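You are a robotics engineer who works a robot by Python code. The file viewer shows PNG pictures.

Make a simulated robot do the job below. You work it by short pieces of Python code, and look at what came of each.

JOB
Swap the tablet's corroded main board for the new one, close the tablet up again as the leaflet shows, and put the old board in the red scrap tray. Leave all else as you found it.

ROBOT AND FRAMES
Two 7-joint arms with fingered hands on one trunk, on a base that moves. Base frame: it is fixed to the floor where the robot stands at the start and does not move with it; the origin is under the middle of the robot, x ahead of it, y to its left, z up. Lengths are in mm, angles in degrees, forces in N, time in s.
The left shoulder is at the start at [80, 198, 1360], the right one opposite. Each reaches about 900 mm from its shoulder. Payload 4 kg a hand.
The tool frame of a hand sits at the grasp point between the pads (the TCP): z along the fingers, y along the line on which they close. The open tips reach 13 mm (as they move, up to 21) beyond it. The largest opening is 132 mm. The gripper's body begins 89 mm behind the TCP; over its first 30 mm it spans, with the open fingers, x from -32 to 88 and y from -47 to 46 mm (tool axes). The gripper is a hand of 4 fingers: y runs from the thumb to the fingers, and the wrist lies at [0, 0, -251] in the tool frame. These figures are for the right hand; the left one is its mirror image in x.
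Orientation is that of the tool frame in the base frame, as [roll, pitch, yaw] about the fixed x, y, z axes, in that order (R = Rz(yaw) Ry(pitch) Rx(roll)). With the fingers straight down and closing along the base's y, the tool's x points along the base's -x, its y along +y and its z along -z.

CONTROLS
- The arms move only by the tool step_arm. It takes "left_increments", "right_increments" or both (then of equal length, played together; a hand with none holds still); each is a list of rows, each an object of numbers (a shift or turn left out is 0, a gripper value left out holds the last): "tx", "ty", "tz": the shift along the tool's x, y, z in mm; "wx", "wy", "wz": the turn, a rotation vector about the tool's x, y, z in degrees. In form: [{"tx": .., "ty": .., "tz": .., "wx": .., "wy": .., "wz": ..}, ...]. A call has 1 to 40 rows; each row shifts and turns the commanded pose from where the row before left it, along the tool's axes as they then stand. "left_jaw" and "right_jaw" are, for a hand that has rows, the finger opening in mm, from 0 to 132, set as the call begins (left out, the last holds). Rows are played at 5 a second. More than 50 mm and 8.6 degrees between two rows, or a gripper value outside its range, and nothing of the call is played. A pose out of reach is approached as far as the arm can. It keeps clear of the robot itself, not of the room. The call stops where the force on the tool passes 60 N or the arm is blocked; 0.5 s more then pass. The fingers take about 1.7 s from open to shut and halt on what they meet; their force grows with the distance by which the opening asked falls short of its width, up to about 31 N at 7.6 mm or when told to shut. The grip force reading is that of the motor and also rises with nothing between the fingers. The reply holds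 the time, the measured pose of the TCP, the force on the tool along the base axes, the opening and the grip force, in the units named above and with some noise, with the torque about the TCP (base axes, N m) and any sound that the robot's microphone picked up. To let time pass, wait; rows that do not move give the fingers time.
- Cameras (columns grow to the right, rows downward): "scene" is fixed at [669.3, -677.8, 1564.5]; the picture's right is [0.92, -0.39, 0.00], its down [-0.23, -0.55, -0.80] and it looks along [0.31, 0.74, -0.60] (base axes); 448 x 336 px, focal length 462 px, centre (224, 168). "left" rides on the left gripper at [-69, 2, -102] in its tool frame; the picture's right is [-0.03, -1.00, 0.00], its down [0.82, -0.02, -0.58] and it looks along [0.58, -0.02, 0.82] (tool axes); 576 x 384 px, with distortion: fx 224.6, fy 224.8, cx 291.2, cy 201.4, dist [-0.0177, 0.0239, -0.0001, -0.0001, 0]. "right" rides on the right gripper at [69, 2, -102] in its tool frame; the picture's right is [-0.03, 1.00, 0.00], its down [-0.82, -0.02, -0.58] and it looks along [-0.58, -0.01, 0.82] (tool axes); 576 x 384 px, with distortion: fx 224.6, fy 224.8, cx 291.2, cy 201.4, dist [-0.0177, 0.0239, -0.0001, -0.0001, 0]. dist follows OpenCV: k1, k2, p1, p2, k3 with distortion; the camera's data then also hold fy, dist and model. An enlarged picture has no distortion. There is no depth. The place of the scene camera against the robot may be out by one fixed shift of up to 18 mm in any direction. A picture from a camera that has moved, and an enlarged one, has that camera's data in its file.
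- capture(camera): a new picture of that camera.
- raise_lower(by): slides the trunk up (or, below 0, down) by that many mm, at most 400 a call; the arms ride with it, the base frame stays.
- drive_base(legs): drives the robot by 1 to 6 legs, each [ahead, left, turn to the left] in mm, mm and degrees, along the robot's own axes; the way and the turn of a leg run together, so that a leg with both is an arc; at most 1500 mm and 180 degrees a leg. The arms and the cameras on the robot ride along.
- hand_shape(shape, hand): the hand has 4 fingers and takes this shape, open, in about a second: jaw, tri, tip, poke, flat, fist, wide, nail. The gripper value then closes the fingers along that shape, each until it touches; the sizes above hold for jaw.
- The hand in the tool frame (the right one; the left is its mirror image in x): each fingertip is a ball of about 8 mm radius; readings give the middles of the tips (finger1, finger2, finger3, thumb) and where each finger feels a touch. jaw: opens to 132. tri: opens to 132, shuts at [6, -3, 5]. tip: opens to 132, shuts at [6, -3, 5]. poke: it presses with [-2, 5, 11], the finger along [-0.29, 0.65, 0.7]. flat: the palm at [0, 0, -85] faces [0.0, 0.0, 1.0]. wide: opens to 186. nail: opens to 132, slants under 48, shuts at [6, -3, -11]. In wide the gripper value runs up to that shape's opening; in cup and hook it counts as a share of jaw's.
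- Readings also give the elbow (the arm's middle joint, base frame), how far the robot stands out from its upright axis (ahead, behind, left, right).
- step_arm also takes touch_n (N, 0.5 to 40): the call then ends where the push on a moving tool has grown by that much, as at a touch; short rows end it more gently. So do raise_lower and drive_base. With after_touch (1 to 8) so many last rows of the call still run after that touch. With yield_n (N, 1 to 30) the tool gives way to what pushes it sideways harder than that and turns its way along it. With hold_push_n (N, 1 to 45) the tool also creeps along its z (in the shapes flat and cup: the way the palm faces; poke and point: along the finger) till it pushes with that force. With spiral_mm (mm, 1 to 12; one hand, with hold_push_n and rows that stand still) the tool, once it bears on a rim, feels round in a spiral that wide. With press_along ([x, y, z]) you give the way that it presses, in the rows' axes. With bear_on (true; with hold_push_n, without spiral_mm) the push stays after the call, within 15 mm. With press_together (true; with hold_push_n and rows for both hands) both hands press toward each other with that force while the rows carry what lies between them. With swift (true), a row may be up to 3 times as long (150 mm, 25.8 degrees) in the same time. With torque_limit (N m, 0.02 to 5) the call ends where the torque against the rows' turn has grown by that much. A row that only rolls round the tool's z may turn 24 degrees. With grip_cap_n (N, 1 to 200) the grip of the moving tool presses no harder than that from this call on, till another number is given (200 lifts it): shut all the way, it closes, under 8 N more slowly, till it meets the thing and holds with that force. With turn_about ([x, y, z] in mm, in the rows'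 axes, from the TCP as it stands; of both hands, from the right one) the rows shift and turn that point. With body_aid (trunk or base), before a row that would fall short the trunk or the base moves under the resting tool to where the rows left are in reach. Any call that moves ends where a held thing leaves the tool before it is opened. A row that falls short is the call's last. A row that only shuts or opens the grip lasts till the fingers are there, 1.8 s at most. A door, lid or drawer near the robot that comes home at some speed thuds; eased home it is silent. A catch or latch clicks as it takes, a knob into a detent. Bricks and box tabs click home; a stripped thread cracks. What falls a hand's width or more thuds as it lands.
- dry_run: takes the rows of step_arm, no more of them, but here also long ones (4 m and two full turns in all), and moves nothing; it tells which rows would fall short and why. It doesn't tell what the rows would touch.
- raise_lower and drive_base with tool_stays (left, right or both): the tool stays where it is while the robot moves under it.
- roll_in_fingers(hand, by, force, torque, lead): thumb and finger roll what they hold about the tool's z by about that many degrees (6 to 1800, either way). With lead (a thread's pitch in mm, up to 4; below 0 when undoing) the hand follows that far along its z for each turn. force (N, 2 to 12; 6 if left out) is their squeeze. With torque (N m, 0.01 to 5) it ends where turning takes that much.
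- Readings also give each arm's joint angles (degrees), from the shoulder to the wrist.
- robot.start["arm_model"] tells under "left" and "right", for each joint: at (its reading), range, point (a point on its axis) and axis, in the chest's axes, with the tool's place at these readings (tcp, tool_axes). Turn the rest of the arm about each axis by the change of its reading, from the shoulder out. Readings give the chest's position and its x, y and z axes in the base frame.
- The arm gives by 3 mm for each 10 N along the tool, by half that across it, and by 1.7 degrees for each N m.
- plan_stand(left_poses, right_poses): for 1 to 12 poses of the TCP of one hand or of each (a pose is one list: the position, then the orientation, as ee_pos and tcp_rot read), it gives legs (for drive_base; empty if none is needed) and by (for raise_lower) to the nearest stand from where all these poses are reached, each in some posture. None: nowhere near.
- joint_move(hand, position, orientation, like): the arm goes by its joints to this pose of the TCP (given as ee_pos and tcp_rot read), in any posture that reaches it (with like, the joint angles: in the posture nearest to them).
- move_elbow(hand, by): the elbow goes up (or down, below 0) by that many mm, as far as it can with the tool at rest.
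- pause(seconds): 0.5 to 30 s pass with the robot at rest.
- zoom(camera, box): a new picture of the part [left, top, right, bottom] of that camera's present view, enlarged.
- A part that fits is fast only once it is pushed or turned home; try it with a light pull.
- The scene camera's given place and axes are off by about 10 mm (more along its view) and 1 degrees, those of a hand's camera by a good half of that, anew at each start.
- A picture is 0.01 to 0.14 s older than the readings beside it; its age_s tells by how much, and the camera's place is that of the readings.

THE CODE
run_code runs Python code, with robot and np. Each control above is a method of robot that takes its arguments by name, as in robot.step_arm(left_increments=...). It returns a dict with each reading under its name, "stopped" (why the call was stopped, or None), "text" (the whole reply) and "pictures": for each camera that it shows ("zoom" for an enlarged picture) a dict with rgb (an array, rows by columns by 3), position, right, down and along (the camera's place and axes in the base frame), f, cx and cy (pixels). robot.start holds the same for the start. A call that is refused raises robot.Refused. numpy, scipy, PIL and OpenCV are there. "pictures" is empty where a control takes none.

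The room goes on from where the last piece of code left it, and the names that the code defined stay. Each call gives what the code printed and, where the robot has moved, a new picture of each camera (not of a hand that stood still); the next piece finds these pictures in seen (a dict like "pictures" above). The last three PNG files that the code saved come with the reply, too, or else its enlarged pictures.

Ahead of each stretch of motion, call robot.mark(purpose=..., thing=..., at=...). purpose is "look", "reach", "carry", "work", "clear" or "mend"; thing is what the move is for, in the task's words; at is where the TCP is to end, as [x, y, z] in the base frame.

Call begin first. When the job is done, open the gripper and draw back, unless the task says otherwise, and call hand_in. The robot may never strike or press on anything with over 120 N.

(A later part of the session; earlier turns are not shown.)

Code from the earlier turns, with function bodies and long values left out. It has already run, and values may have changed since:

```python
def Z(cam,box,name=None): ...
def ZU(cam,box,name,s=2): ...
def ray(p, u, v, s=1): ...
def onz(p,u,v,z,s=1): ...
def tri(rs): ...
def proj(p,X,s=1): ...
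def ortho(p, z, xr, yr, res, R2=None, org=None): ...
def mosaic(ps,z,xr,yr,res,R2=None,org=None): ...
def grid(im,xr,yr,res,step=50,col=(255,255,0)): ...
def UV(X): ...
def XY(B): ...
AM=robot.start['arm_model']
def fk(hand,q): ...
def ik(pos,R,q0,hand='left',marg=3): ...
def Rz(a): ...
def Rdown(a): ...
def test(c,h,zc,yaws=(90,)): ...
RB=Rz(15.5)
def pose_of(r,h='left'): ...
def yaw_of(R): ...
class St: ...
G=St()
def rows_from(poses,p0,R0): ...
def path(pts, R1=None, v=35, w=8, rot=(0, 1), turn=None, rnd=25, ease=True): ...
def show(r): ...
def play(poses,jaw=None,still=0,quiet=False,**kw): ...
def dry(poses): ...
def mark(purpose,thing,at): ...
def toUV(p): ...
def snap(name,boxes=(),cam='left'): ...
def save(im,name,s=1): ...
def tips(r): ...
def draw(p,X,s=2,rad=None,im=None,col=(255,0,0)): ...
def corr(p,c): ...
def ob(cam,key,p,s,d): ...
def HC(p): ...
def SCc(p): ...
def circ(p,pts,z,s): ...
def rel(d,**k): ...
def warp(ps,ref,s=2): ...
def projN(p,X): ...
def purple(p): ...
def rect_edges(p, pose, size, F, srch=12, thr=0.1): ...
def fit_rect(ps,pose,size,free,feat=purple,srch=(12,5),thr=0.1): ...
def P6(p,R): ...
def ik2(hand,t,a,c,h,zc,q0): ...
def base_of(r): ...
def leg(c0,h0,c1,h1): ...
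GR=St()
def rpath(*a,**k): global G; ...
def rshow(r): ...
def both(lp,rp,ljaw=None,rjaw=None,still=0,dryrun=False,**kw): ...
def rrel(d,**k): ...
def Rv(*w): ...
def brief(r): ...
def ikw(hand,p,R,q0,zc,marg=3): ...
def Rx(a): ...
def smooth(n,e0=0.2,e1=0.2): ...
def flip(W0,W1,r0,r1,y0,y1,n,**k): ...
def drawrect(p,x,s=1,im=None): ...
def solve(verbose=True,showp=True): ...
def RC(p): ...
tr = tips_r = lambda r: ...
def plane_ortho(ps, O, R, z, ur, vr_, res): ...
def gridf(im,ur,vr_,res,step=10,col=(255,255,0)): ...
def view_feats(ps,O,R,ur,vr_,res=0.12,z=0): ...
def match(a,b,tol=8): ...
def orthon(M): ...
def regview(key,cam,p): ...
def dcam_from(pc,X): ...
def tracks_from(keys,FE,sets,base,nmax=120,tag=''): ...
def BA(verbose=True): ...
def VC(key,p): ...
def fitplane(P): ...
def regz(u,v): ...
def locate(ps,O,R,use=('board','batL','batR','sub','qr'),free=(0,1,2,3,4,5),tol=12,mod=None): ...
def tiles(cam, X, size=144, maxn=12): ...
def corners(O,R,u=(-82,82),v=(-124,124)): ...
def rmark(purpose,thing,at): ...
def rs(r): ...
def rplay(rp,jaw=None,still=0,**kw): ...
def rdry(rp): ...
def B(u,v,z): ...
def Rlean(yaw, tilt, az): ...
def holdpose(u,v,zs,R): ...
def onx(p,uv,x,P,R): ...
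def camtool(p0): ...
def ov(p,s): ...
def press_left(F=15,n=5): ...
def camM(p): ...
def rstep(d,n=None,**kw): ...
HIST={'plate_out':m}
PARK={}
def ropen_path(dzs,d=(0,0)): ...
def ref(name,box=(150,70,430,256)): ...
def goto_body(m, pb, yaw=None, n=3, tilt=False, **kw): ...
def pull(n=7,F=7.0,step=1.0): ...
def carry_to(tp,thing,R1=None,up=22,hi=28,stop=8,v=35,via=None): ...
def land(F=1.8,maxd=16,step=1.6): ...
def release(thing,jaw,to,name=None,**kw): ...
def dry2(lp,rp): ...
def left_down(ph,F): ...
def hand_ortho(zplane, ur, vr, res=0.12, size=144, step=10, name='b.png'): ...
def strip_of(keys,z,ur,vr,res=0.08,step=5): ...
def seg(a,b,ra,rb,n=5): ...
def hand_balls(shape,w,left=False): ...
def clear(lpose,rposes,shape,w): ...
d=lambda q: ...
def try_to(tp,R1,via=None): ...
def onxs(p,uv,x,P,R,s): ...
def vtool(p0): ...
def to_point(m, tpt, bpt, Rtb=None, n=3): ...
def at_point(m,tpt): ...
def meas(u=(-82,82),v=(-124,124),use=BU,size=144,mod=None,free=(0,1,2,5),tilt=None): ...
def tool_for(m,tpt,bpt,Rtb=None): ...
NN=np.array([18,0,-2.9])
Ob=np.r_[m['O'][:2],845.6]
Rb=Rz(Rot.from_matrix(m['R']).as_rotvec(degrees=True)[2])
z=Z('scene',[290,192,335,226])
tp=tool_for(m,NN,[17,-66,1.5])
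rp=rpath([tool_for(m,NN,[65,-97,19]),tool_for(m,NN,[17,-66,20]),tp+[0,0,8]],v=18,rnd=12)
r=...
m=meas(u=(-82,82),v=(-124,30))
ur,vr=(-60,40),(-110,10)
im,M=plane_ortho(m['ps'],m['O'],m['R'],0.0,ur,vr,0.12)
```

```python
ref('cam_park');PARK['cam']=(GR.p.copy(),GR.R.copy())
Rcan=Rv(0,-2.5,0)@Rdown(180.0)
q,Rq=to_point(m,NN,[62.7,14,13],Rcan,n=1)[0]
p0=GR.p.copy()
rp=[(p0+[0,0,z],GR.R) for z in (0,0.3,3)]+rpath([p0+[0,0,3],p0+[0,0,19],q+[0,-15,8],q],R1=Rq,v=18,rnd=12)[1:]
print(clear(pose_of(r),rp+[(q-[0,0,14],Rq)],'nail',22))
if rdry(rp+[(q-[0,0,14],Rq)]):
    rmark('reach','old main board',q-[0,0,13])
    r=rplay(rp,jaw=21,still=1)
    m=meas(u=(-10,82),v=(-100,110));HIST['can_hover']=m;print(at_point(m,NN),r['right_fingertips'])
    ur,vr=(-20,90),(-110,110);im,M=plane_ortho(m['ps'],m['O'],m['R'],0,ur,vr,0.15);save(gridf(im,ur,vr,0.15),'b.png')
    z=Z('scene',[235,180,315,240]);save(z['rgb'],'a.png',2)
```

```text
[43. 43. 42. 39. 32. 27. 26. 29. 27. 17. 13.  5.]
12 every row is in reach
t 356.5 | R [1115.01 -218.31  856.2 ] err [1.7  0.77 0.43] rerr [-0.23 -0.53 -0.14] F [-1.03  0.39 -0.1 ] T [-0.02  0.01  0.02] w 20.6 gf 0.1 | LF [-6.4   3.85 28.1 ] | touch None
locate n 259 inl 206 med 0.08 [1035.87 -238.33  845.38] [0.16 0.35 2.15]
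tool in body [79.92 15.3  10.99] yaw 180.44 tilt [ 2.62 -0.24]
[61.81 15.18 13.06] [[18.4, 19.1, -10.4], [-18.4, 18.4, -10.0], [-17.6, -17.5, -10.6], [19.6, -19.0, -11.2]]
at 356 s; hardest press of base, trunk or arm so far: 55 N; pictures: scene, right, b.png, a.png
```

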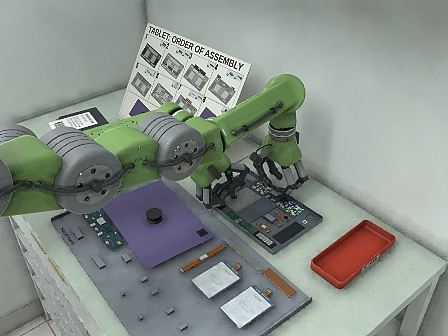

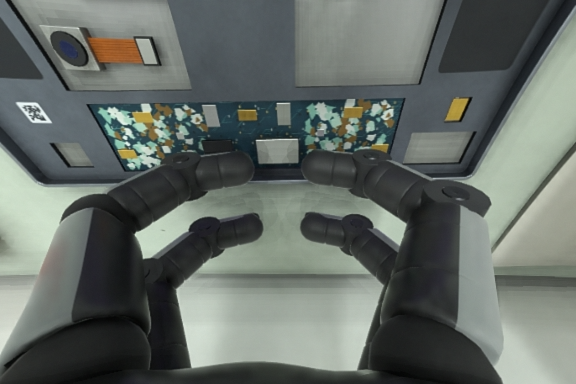

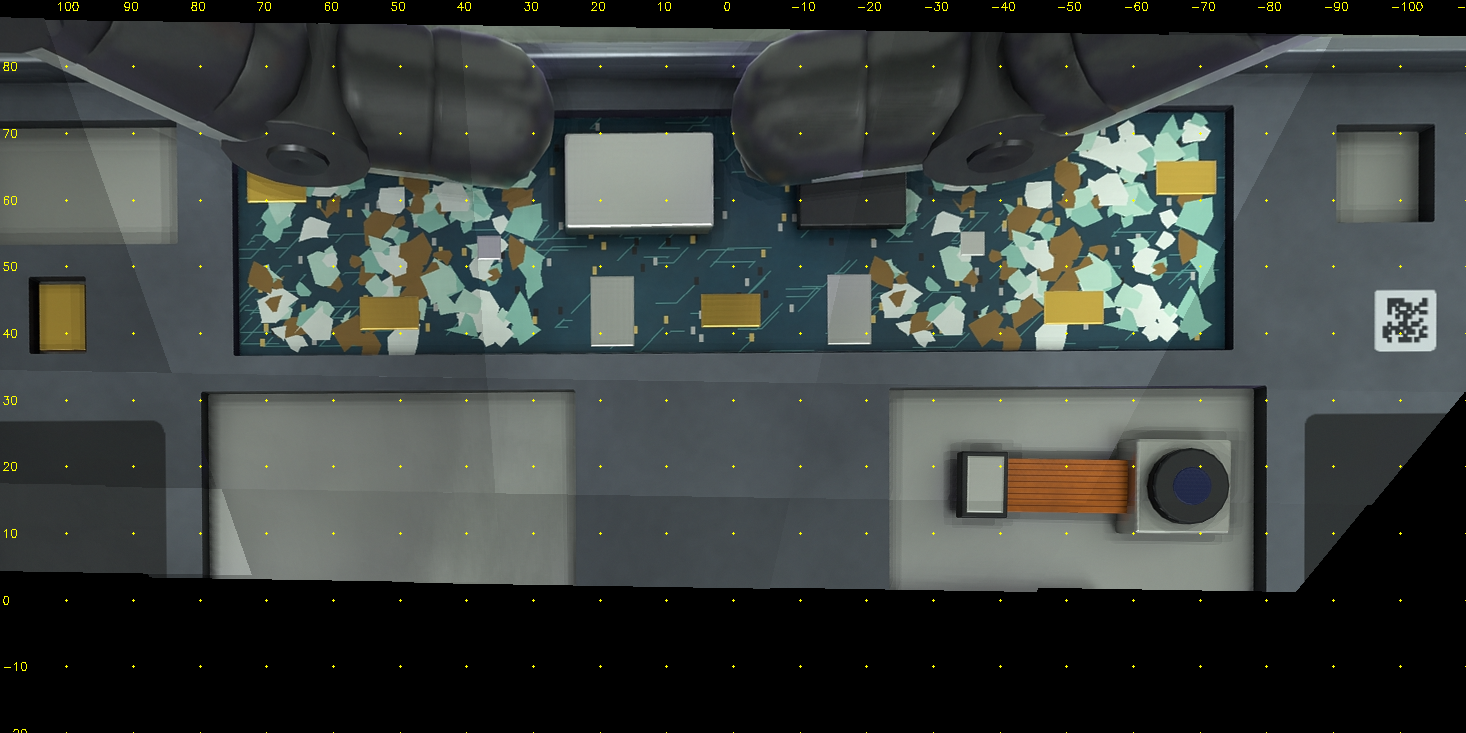

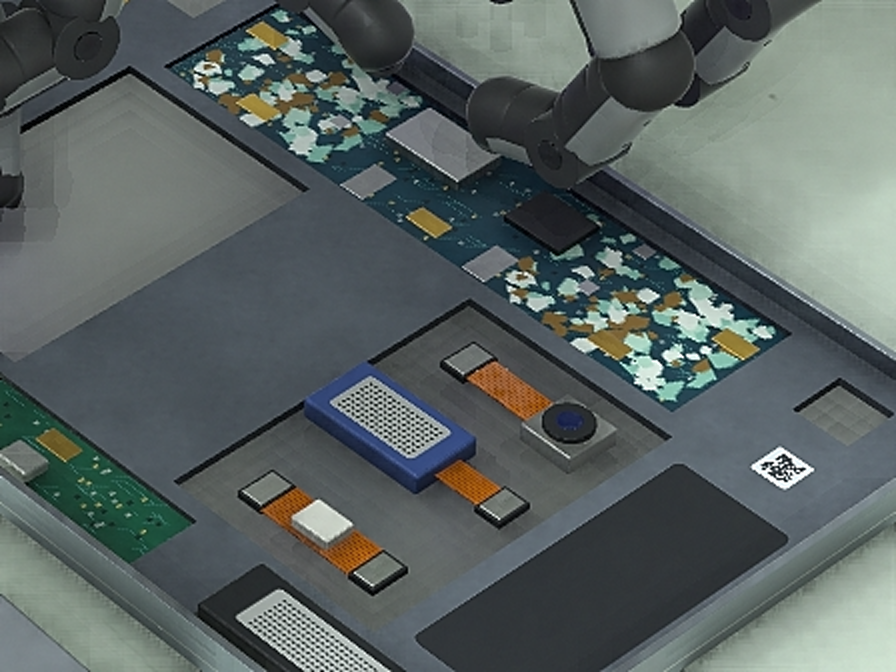

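```python
rp=to_point(m,NN,[62.3,14.1,4.0],Rcan,n=3)
r=rplay(rp,still=1,touch_n=4);m=meas(u=(-10,82),v=(-100,110));print(at_point(m,NN))
if not r['stopped']:
    rp=to_point(m,NN,[62.3,14.1,0.0],Rcan,n=3)
    r=rplay(rp,still=2,touch_n=2.0);m=meas(u=(-10,82),v=(-100,110));print(at_point(m,NN),r['right_fingertips'])
    if not r['stopped'] and -0.7<at_point(m,NN)[2]<0.75:
        r=rplay([],jaw=0,still=4,grip_cap_n=20);m=meas(u=(-10,82),v=(-100,110));print(at_point(m,NN),r['right_fingertips'])
for t in r.get('right_touch') or []:
    if t: print('touch in body',at_point(m,t))
z=Z('right',[200,100,360,206]);save(z['rgb'],'b.png',1.8)
```

```text
t 357.7 | R [1115.53 -217.94  848.4 ] err [1.74 2.31 1.74] rerr [-0.19 -0.45 -0.1 ] F [-0.86  0.65  0.2 ] T [0.01 0.02 0.01] w 20.6 gf 0.0 | LF [-5.51  2.57 26.7 ] | touch None
locate n 244 inl 201 med 0.08 [1037.16 -235.95  846.87] [0.16 0.35 2.08]
tool in body [79.9  13.91  2.65] yaw 179.98 tilt [2.29 0.18]
[61.79 13.91  4.83]
t 359.2 | R [1117.31 -220.51  844.3 ] err [ 3.04 -0.48  2.4 ] rerr [-0.2  -0.55 -0.31] F [ 0.02 -0.32  0.24] T [-0.    0.02 -0.01] w 20.6 gf 0.0 | LF [-6.26  2.42 27.96] | touch None
locate n 208 inl 177 med 0.08 [1036.83 -236.54  845.42] [0.16 0.35 2.12]
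tool in body [81.58 13.32 -1.76] yaw 179.92 tilt [2.63 0.  ]
[63.47 13.35  0.32] [[18.4, 19.1, -10.4], [-18.4, 18.4, -10.0], [-17.6, -17.5, -10.6], [19.6, -19.0, -11.2]]
t 360.7 | R [1117.05 -220.33  844.2 ] err [ 2.78 -0.3   2.3 ] rerr [-0.2  -0.45 -0.21] F [-0.02  0.15  0.41] T [-0.    0.02  0.06] w 7.9 gf 9.5 | LF [-6.27  2.49 28.14] | touch [[18.6, 10.9, -2.5], None, None, [23.2, -11.3, -3.1]]
locate n 243 inl 207 med 0.07 [1036.78 -237.83  844.57] [0.16 0.35 2.31]
tool in body [81.33 14.48 -0.97] yaw 179.79 tilt [ 2.57 -0.02]
[63.22 14.55  1.12] [[17.2, 16.2, -9.8], [-17.8, 6.0, -11.8], [-17.9, -6.6, -12.6], [19.4, -15.4, -9.5]]
touch in body [62.68 25.45  0.69]
touch in body [57.97  3.27  1.09]
at 361 s; hardest press of base, trunk or arm so far: 55 N; pictures: scene, right, b.png
```

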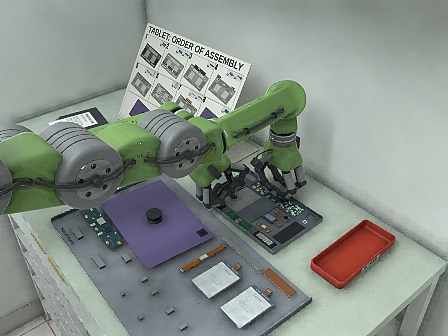

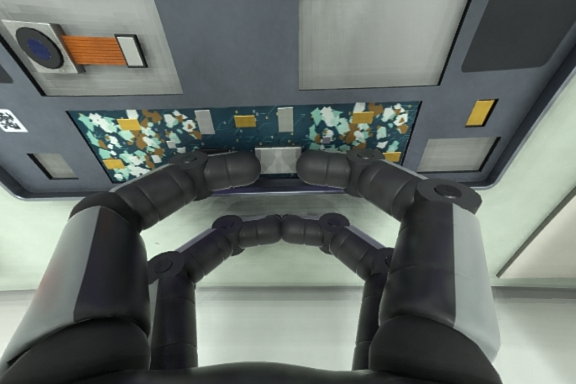

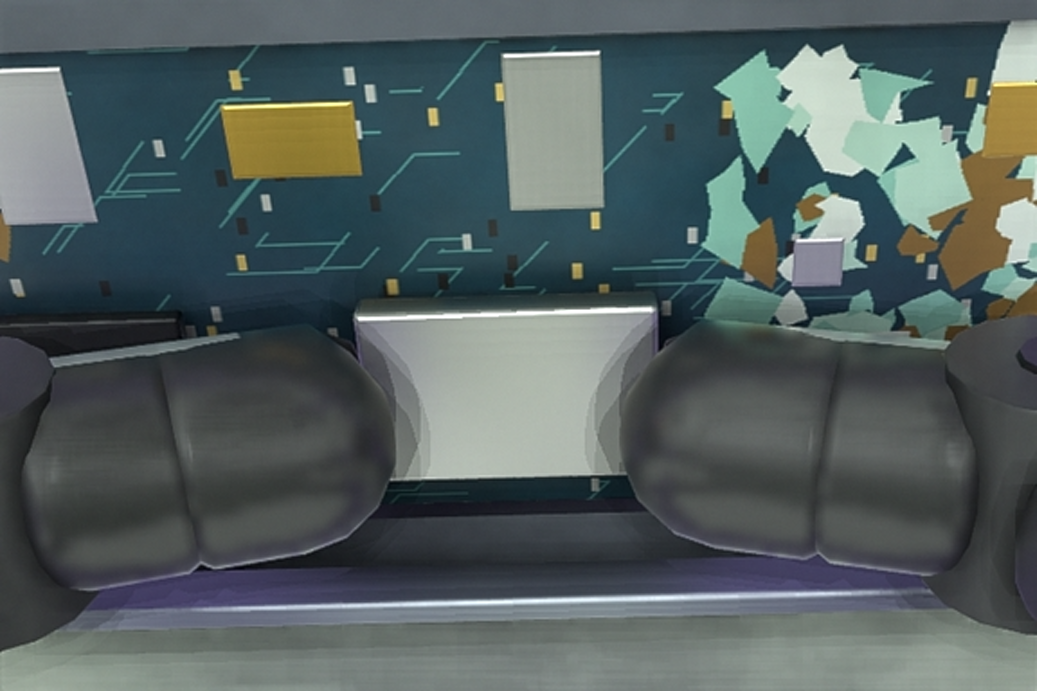

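```python
ref('board_seated',(60,60,460,230));HIST['board_grip']=m
rmark('work','pull the old main board out of its seat',GR.p+[0,0,10])
r=rplay([(GR.p+[0,0,z],GR.R) for z in (0,0,1,2,3,4,5,6,7,8,9,10)],still=1);print(r['right_fingertips'])
z=ref('board_out_img',(60,60,460,230));save(np.vstack([HIST['board_seated']['z']['rgb'],z['rgb']]),'b.png',1.6)
z=Z('scene',[235,176,315,236]);save(z['rgb'],'a.png',2)
```

```text
t 363.5 | R [1116.94 -218.85  852.3 ] err [2.67 1.18 0.4 ] rerr [-0.11 -0.34 -0.31] F [ 0.56  0.16 -0.5 ] T [-0.   -0.04  0.03] w 5.4 gf 20.1 | LF [-4.63  2.01 27.7 ] | touch [[22.6, 11.3, -2.2], None, None, [17.2, -11.1, -2.1]]
[[17.2, 16.2, -9.8], [-17.8, 6.0, -11.8], [-17.9, -6.6, -12.6], [18.6, -15.2, -9.9]]
at 364 s; hardest press of base, trunk or arm so far: 55 N; pictures: scene, right, b.png, a.png
```

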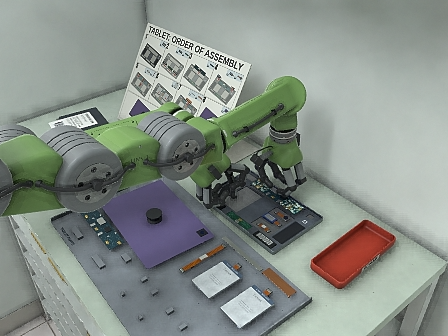

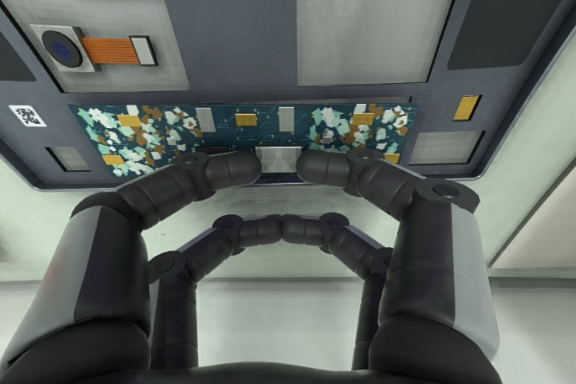

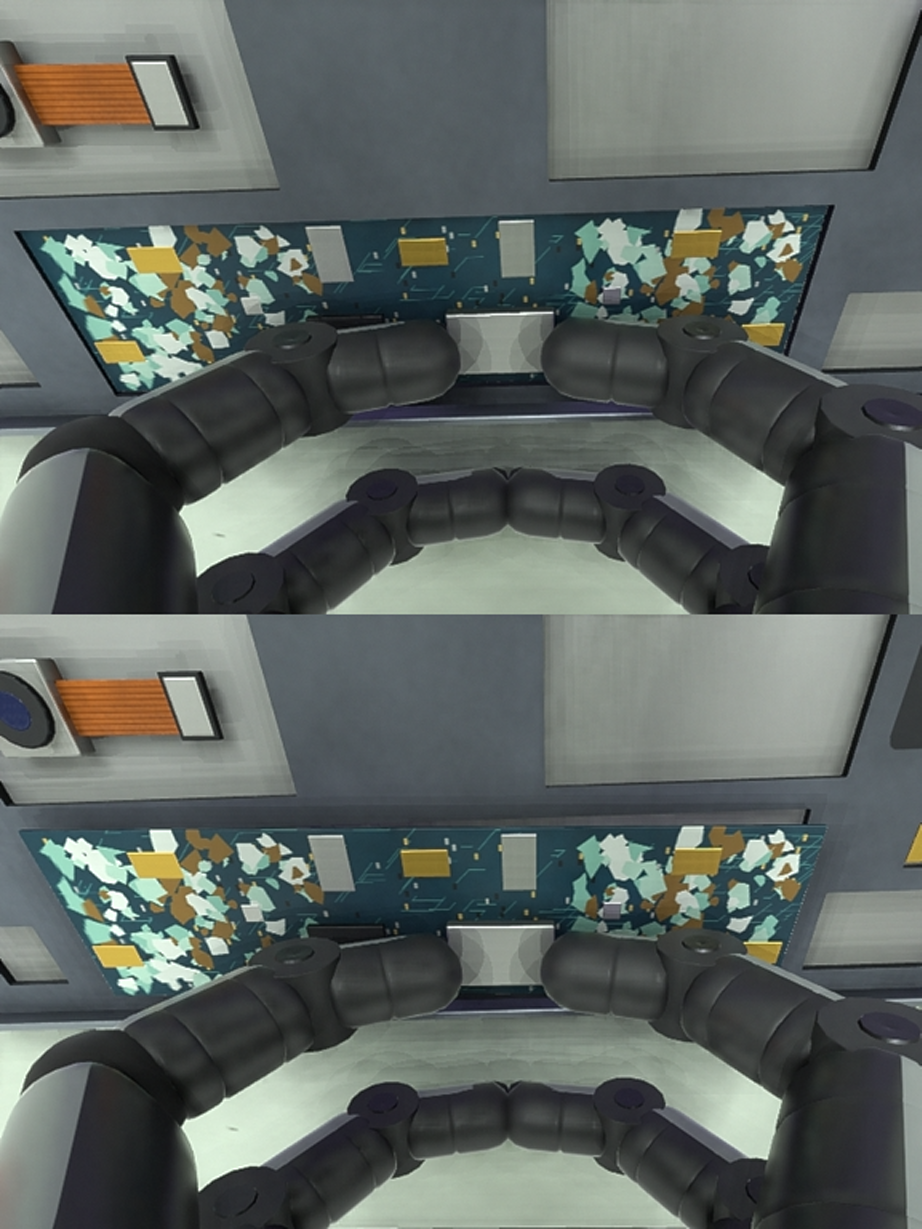

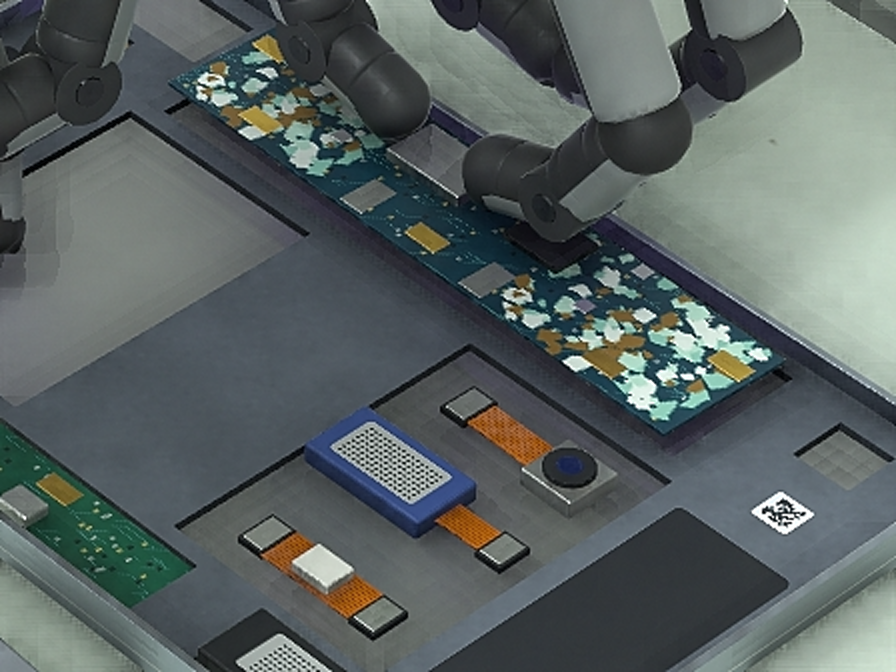

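```python
GR.p=pose_of(r,'right')[0]-[1,0,0];G.p=pose_of(r)[0]
ch=np.array(r['chest position']);Ac=np.array(r['chest axes']).T
shR=RB.T@(ch+Ac@np.array(AM['right']['point'][1]));shL=RB.T@(ch+Ac@np.array(AM['left']['point'][1]));print(shR,shL,r['trunk travel left (down, up)'])
m=meas(u=(-10,82),v=(-124,110),use=('qr','sub')) if False else None
# board in the tool frame, from the grip
mg=HIST['board_grip'];bR=mg['Rb'].T;bc=bR@(np.array([55,0,-2.6])-mg['pb']);print(bc)
def board_pose(c,yaw,tilt):
    Rw=Rv(tilt,0,0);Rw=Rz(2.6)@Rw@Rz(yaw);Rt=Rw@bR.T;return np.array(c)-Rt@bc,Rt
for yaw,tilt in [(90,20),(-90,-20),(90,16),(-90,-16)]:
    c=[1082,-467,843+18*np.sin(np.radians(abs(tilt)))]
    p,Rt=board_pose(c,yaw,tilt)
    idle=p+Rt@[-18,0,-3.5]
    rp=rpath([GR.p+[0,0,25],GR.p+[-20,-90,45],p+[0,0,40],p],R1=Rt,v=45,rnd=25,rot=(0.2,0.85))
    print(yaw,tilt,p,'idle',idle,'wrist dist',np.linalg.norm(p+Rt@[0,0,-251]-shR),dry2(None,rp)[:260])
```

```text
[ 480.41 -286.53 1228.1 ] [ 314.59   72.09 1227.98] [-637.0, 203.0]
[ 26.32 -14.58   0.45]
90 20 [1066.44 -443.5   859.69] idle [1065.81 -428.23  869.83] wrist dist 656.6787908900451 28 right hand would fall short: row 24 (row 24: joint 5 at its end (1 is at the shoulder); short by 6.0 mm and 0.0 degrees; the last pose is in reach with the trunk moved by -50.0 mm; with body_aid the robot looks for a place from which the rows are in reach)
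-90 -20 [1097.56 -490.5   859.69] idle [1098.19 -505.77  869.83] wrist dist 637.1021166736917 28 every row is in reach
90 16 [1066.41 -442.82  856.78] idle [1065.75 -426.89  865.83] wrist dist 648.9124794036096 27 every row is in reach
-90 -16 [1097.59 -491.18  856.78] idle [1098.25 -507.11  865.83] wrist dist 640.2660183557315 27 every row is in reach
at 364 s; hardest press of base, trunk or arm so far: 55 N; pictures: scene
```

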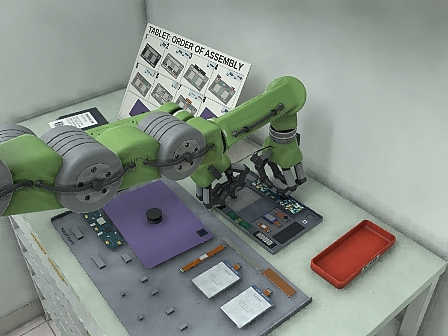

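```python
ptr,Rtr=board_pose([1083,-467,843+18*np.sin(np.radians(20))],-90,-20)
rp=rpath([GR.p+[0,0,26],GR.p+[-22,-100,52],ptr+[0,0,48],ptr+[0,0,26]],R1=Rtr,v=40,rnd=25,rot=(0.25,0.92))
G0=G.p.copy()
lp=[(G0+[0,0,z],G.R) for z in (3,8,15,24,34,44)]
G.p=G0+[0,0,44];lp+=path([G0+[-40,20,85],[840,0,1000],[700,175,1040]],v=35,rnd=40);G.p=G0
print(len(lp),len(rp),dry2(lp,rp))
print(clear(lp[3],rp[:6],'nail',6))
```

```text
25 27 27 every row is in reach
[ 0.  1.  4.  9. 20. 32.]
at 364 s; hardest press of base, trunk or arm so far: 55 N; pictures: scene
```

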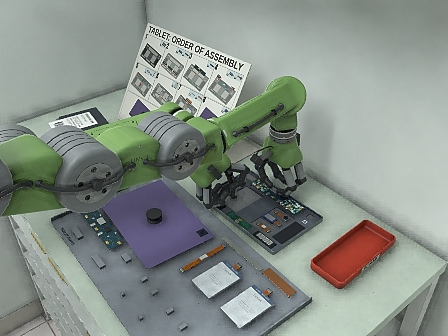

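```python
lp=[(G0,G.R)]*3+lp
rmark('carry','old main board to the red scrap tray',ptr)
r=both(lp,rp,still=1)
G.p=pose_of(r)[0]
z=Z('scene',[290,190,410,300]);save(z['rgb'],'a.png',2)
ps,P,Rt=hand_ortho(862.5,(-115,100),(-50,90),res=0.25,step=20)
```

```text
t 370.3 stop: None | pos [ 699.11  176.18 1019.4 ] err [ -0.89   1.18 -20.6 ] yaw 260.5 rerr [-0.04 -0.13 -0.02] | F [-1.04 -0.75  0.  ] T [-0.01 -0.03 -0.01] | w 0.0 gf 0.1
    left joints allow a turn about the tool's z of: [80.0, -260.0]
    right joints allow a turn about the tool's z of: [40.0, -310.0]
    hardest press of base, trunk or arm so far: 55 N
    stops so far: 3
RIGHT pos [1097.28 -491.41  886.6 ] err [-1.28 -0.9   0.91] yaw 92.1 rerr [-0.01 -0.49 -0.07] | F [-0.23  0.69 -0.3 ] T [-0.    0.02  0.  ] | w 6.3 gf 20.3 {'right_touch': [[23.7, 11.1, -2.7], None, None, [20.6, -10.9, -2.9]]}
tool [1095.42 -490.84  886.43] yaw 92.15
at 370 s; hardest press of base, trunk or arm so far: 55 N; pictures: scene, right, left, a.png, b.png
```

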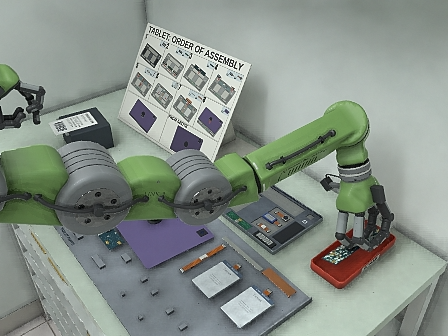

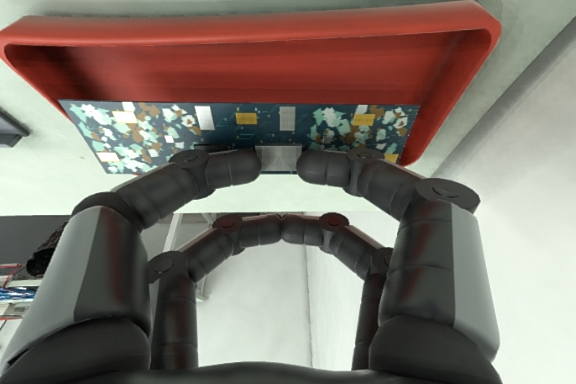

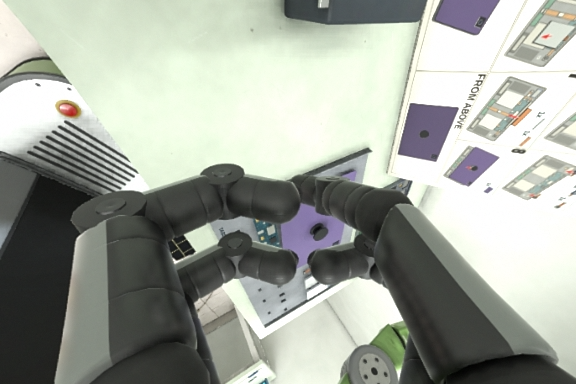

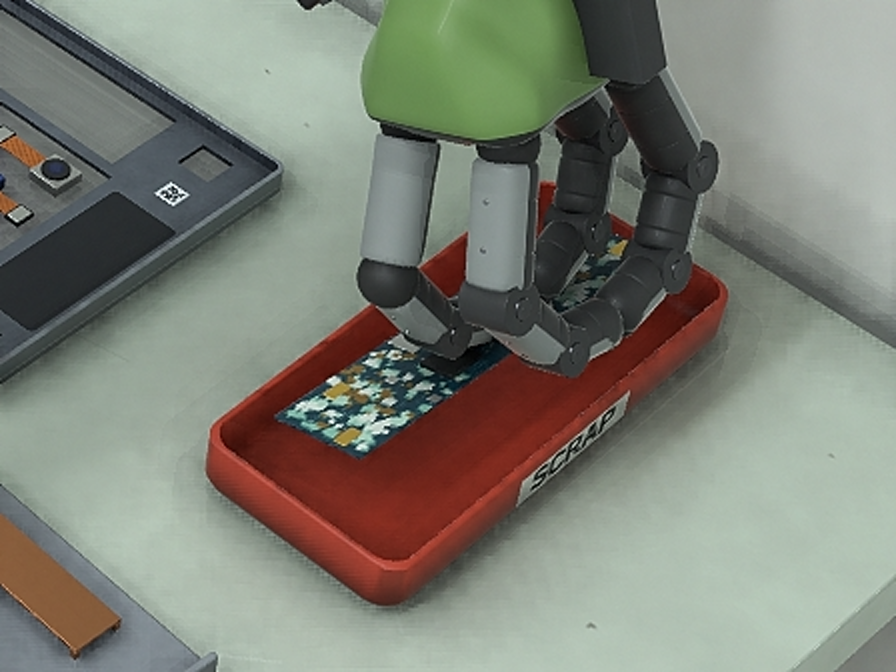

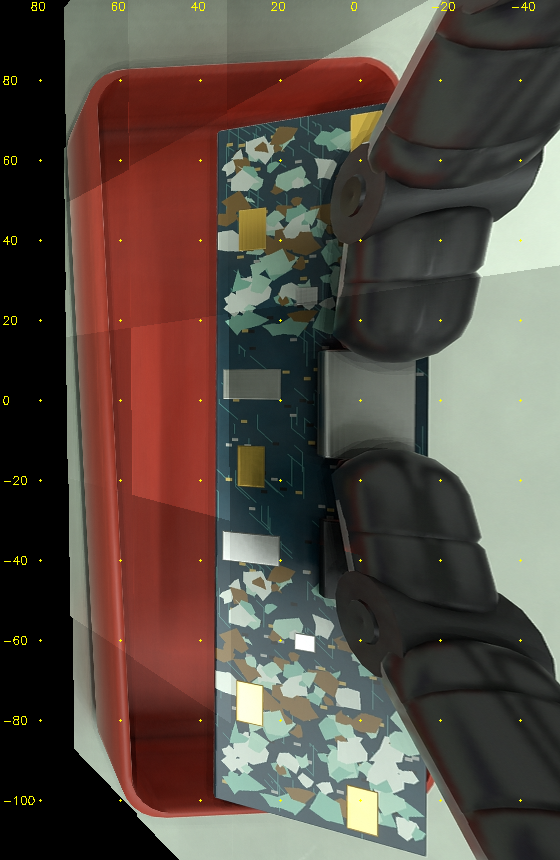

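```python
p0=GR.p.copy()
rp=[(p0+[min(3,0.6*i),0,-z],GR.R) for i,z in enumerate((4,8,12,16,19,21.5,23.5,25.5,27.5,29.5,31.5))]
r=rplay(rp,touch_n=1.6)
z=Z('scene',[300,215,400,295]);save(z['rgb'],'a.png',2)
```

```text
t 373.2 | R [1099.68 -491.76  857.9 ] err [0. 0. 0.] rerr [-0.02 -0.4  -0.11] F [ 0.13  0.48 -0.2 ] T [-0.   -0.01  0.  ] w 6.4 gf 19.9 | LF [-0.6   0.06  0.1 ] | touch [[23.5, 11.9, -2.8], None, None, [21.9, -10.9, -2.8]]
   ! stopped in row 11 (right hand): the force on the tool changed by as much as was asked; the commanded pose now lies on the row's line, as far along as the tool got
at 373 s; hardest press of base, trunk or arm so far: 55 N; pictures: scene, right, a.png
```

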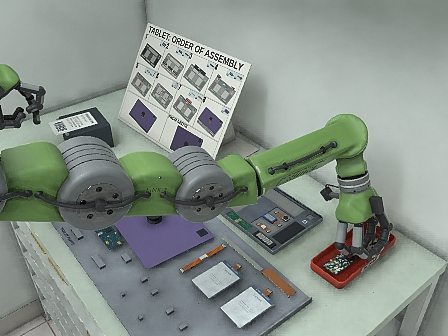

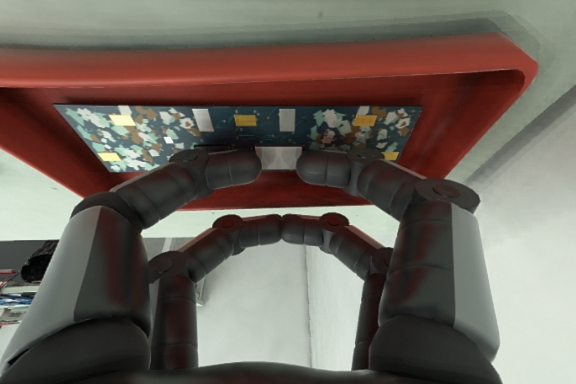

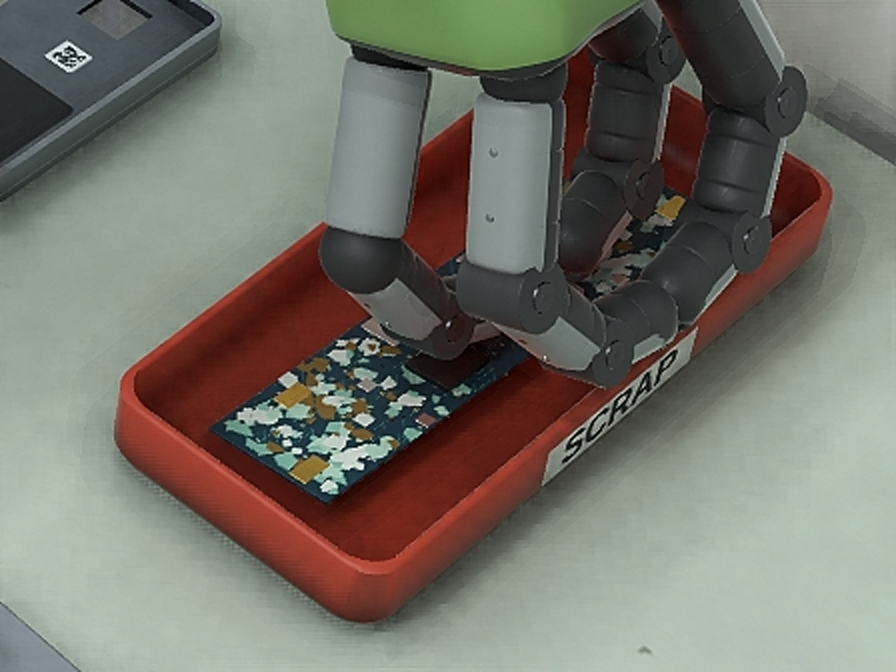

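```python
r=release('old main board',22,[-25,22,55],'old')
z=Z('scene',[300,215,400,295]);save(z['rgb'],'a.png',1.6)
X=[[a,b,852] for a in (690,770) for b in (15,-150)]
fs,tsS=tiles('scene',X,size=75);pss=[SCc(t) for t in tsS]
fl,tl=tiles('left',X,size=96);psl=[HC(t) for t in tl]
ur,vr=(680,770),(-160,20)
im,M=plane_ortho(pss,np.zeros(3),np.eye(3),852,ur,vr,0.2);im2,M=plane_ortho(psl,np.zeros(3),np.eye(3),852,ur,vr,0.2)
save(np.vstack([gridf(im,ur,vr,0.2),gridf(im2,ur,vr,0.2)]),'b.png')
```

```text
t 375.9 | R [1074.7  -468.44  915.7 ] err [0.02 1.32 2.8 ] rerr [-0.01 -0.59 -0.03] F [0.42 0.4  0.5 ] T [-0.04  0.04 -0.02] w 21.7 gf 0.1 | LF [ 0.2   0.36 -0.6 ] | touch None
at 376 s; hardest press of base, trunk or arm so far: 55 N; pictures: scene, right, a.png, b.png
```

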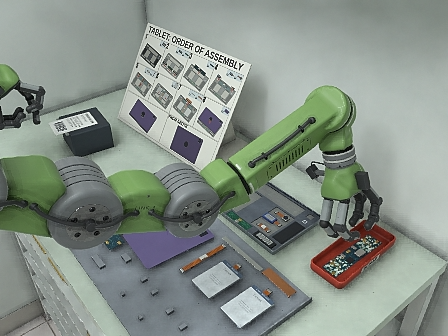

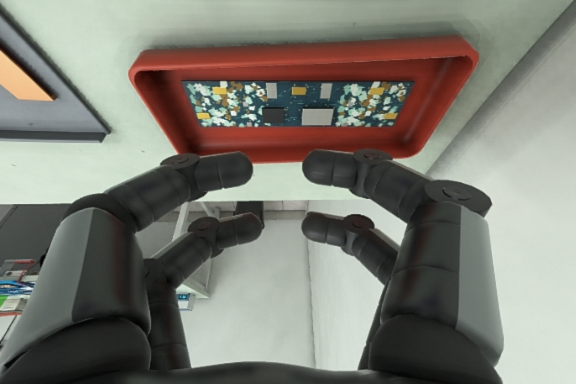

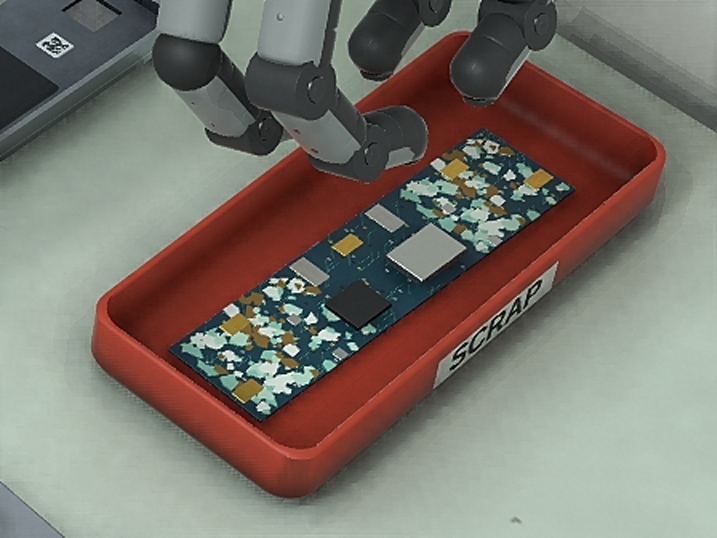

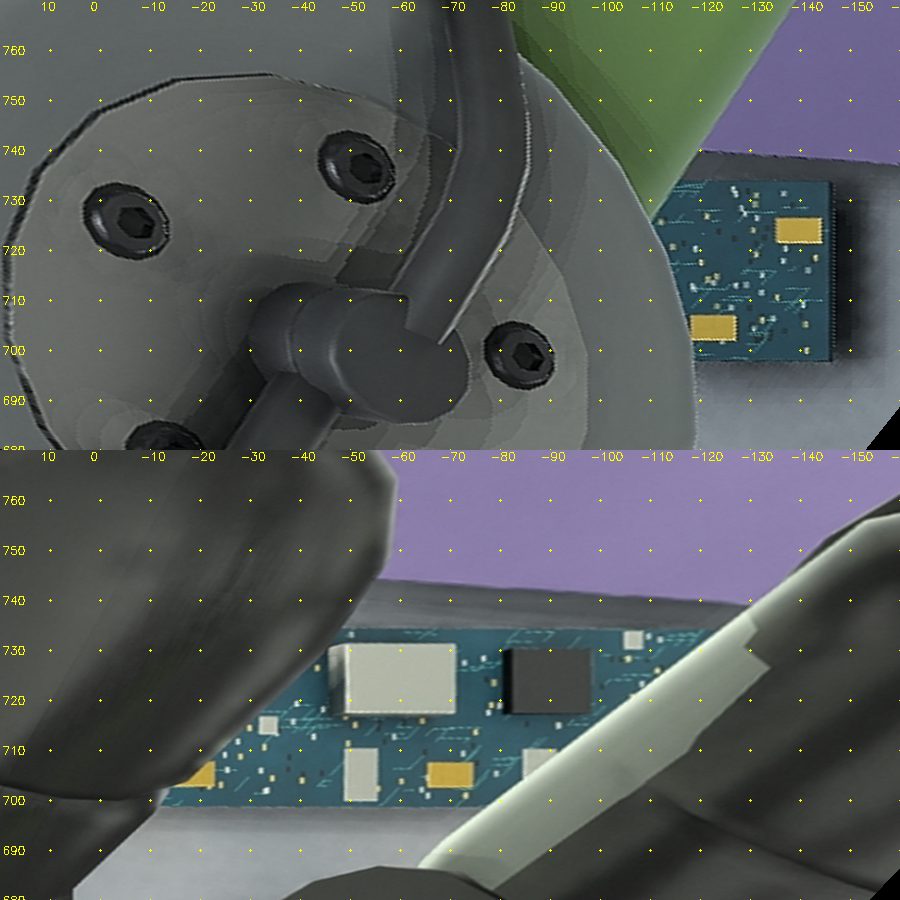

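```python
Rn=Rv(0,-3.5,0)@Rdown(180.3)
pn=np.array([724,-56.5,853.2])-Rn@NN
rp=rpath([[960,-330,935],[800,-120,925],pn+[0,0,40],pn+[0,0,14]],R1=Rn,v=45,rnd=60,rot=(0,0.8))
print(dry2(None,rp+[(pn,Rn)]))
```

```text
23 every row is in reach
at 376 s; hardest press of base, trunk or arm so far: 55 N; pictures: scene
```

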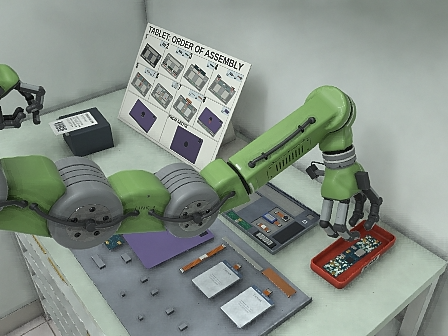

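```python
rmark('reach','new main board',pn)
r=rplay(rp,still=1);print(r['right_fingertips'],r['chest position'])
ps,P,Rt=hand_ortho(852,(-60,20),(-105,80),res=0.12)
HIST['new_hover']=dict(ps=ps,P=P,Rt=Rt)
```

```text
t 381.4 | R [745.14 -53.37 862.8 ] err [ 2.99  3.04 -2.6 ] rerr [-0.08 -0.2  -0.51] F [ 0.1  -0.03  0.1 ] T [ 0.    0.   -0.03] w 21.7 gf 0.1 | LF [-0.19  0.05  0.6 ] | touch None
[[17.9, 19.7, -10.0], [-17.8, 18.6, -10.4], [-17.4, -18.9, -10.3], [18.3, -18.8, -10.7]] [352.8, -46.4, 1251.5]
tool [744.48 -53.53 860.74] yaw 179.66
at 381 s; hardest press of base, trunk or arm so far: 55 N; pictures: scene, right, b.png
```

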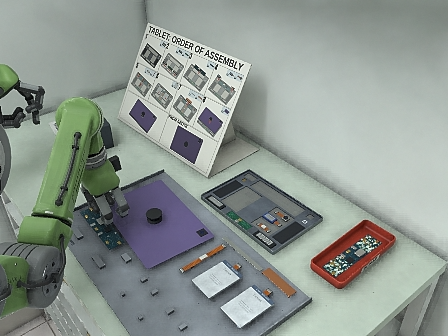

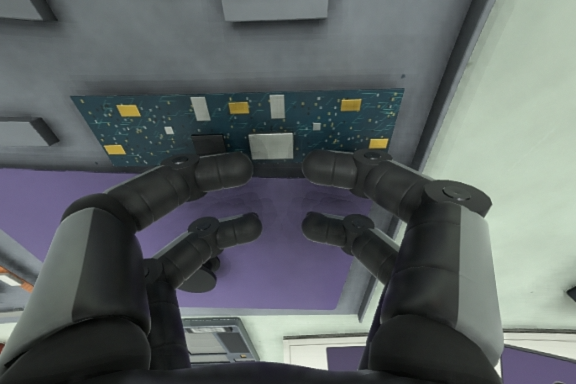

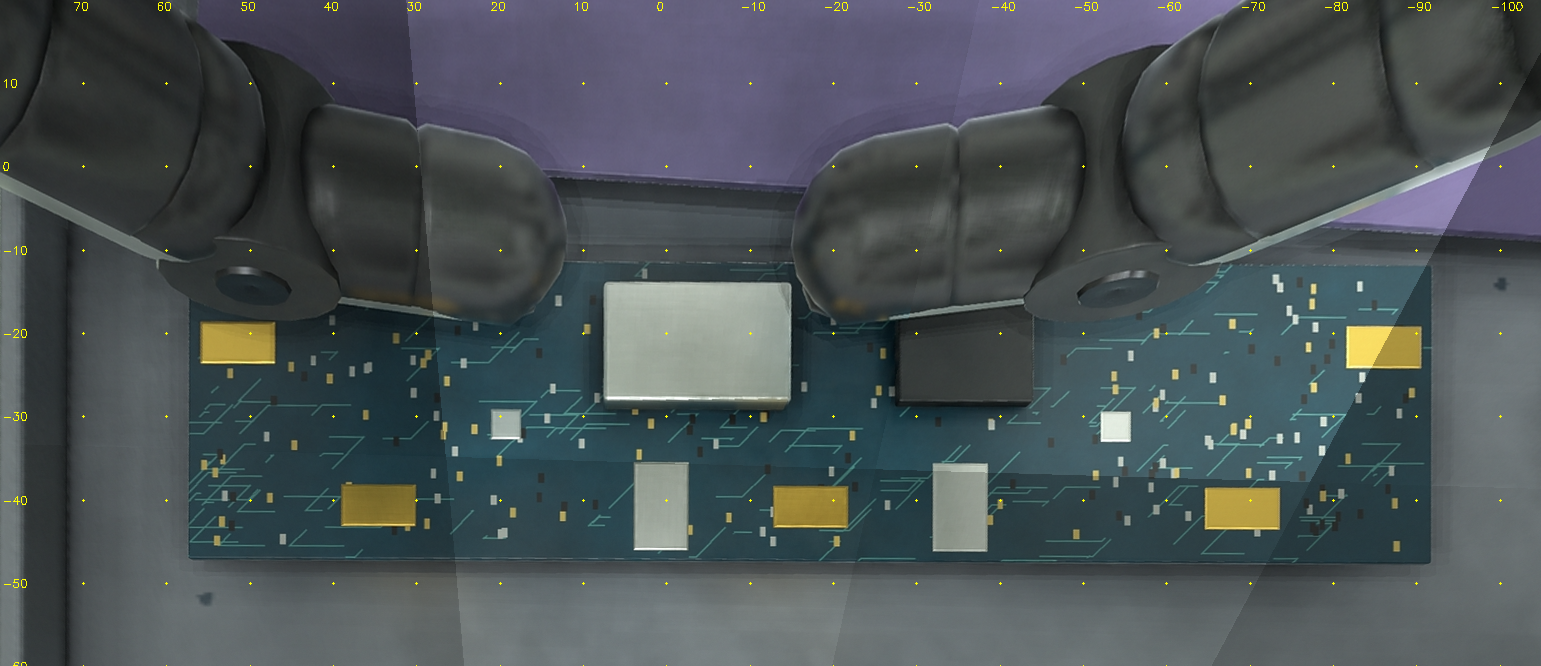

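```python
fs,tsS=tiles('scene',corners(Ob,Rb),size=75);pssT=[SCc(t) for t in tsS];print(len(pssT));HIST['scene_empty']=dict(ps=pssT)
Os,Rs_=locate(pssT,Ob,Rb,use=('sub','qr'),free=(0,1,5))
ur,vr=(-85,85),(-125,125);im,M=plane_ortho(pssT,Os,Rs_,0.0,ur,vr,0.17);save(gridf(im,ur,vr,0.17),'a.png')
v=HIST['overview1'];im,M=plane_ortho(v['ps'],v['O'],v['R'],0.0,ur,vr,0.17);save(gridf(im,ur,vr,0.17),'b.png')
```

```text
4
locate n 85 inl 56 med 0.15 [1036.52 -235.95  845.6 ] [0.   0.   2.37]
at 381 s; hardest press of base, trunk or arm so far: 55 N; pictures: a.png, b.png
```

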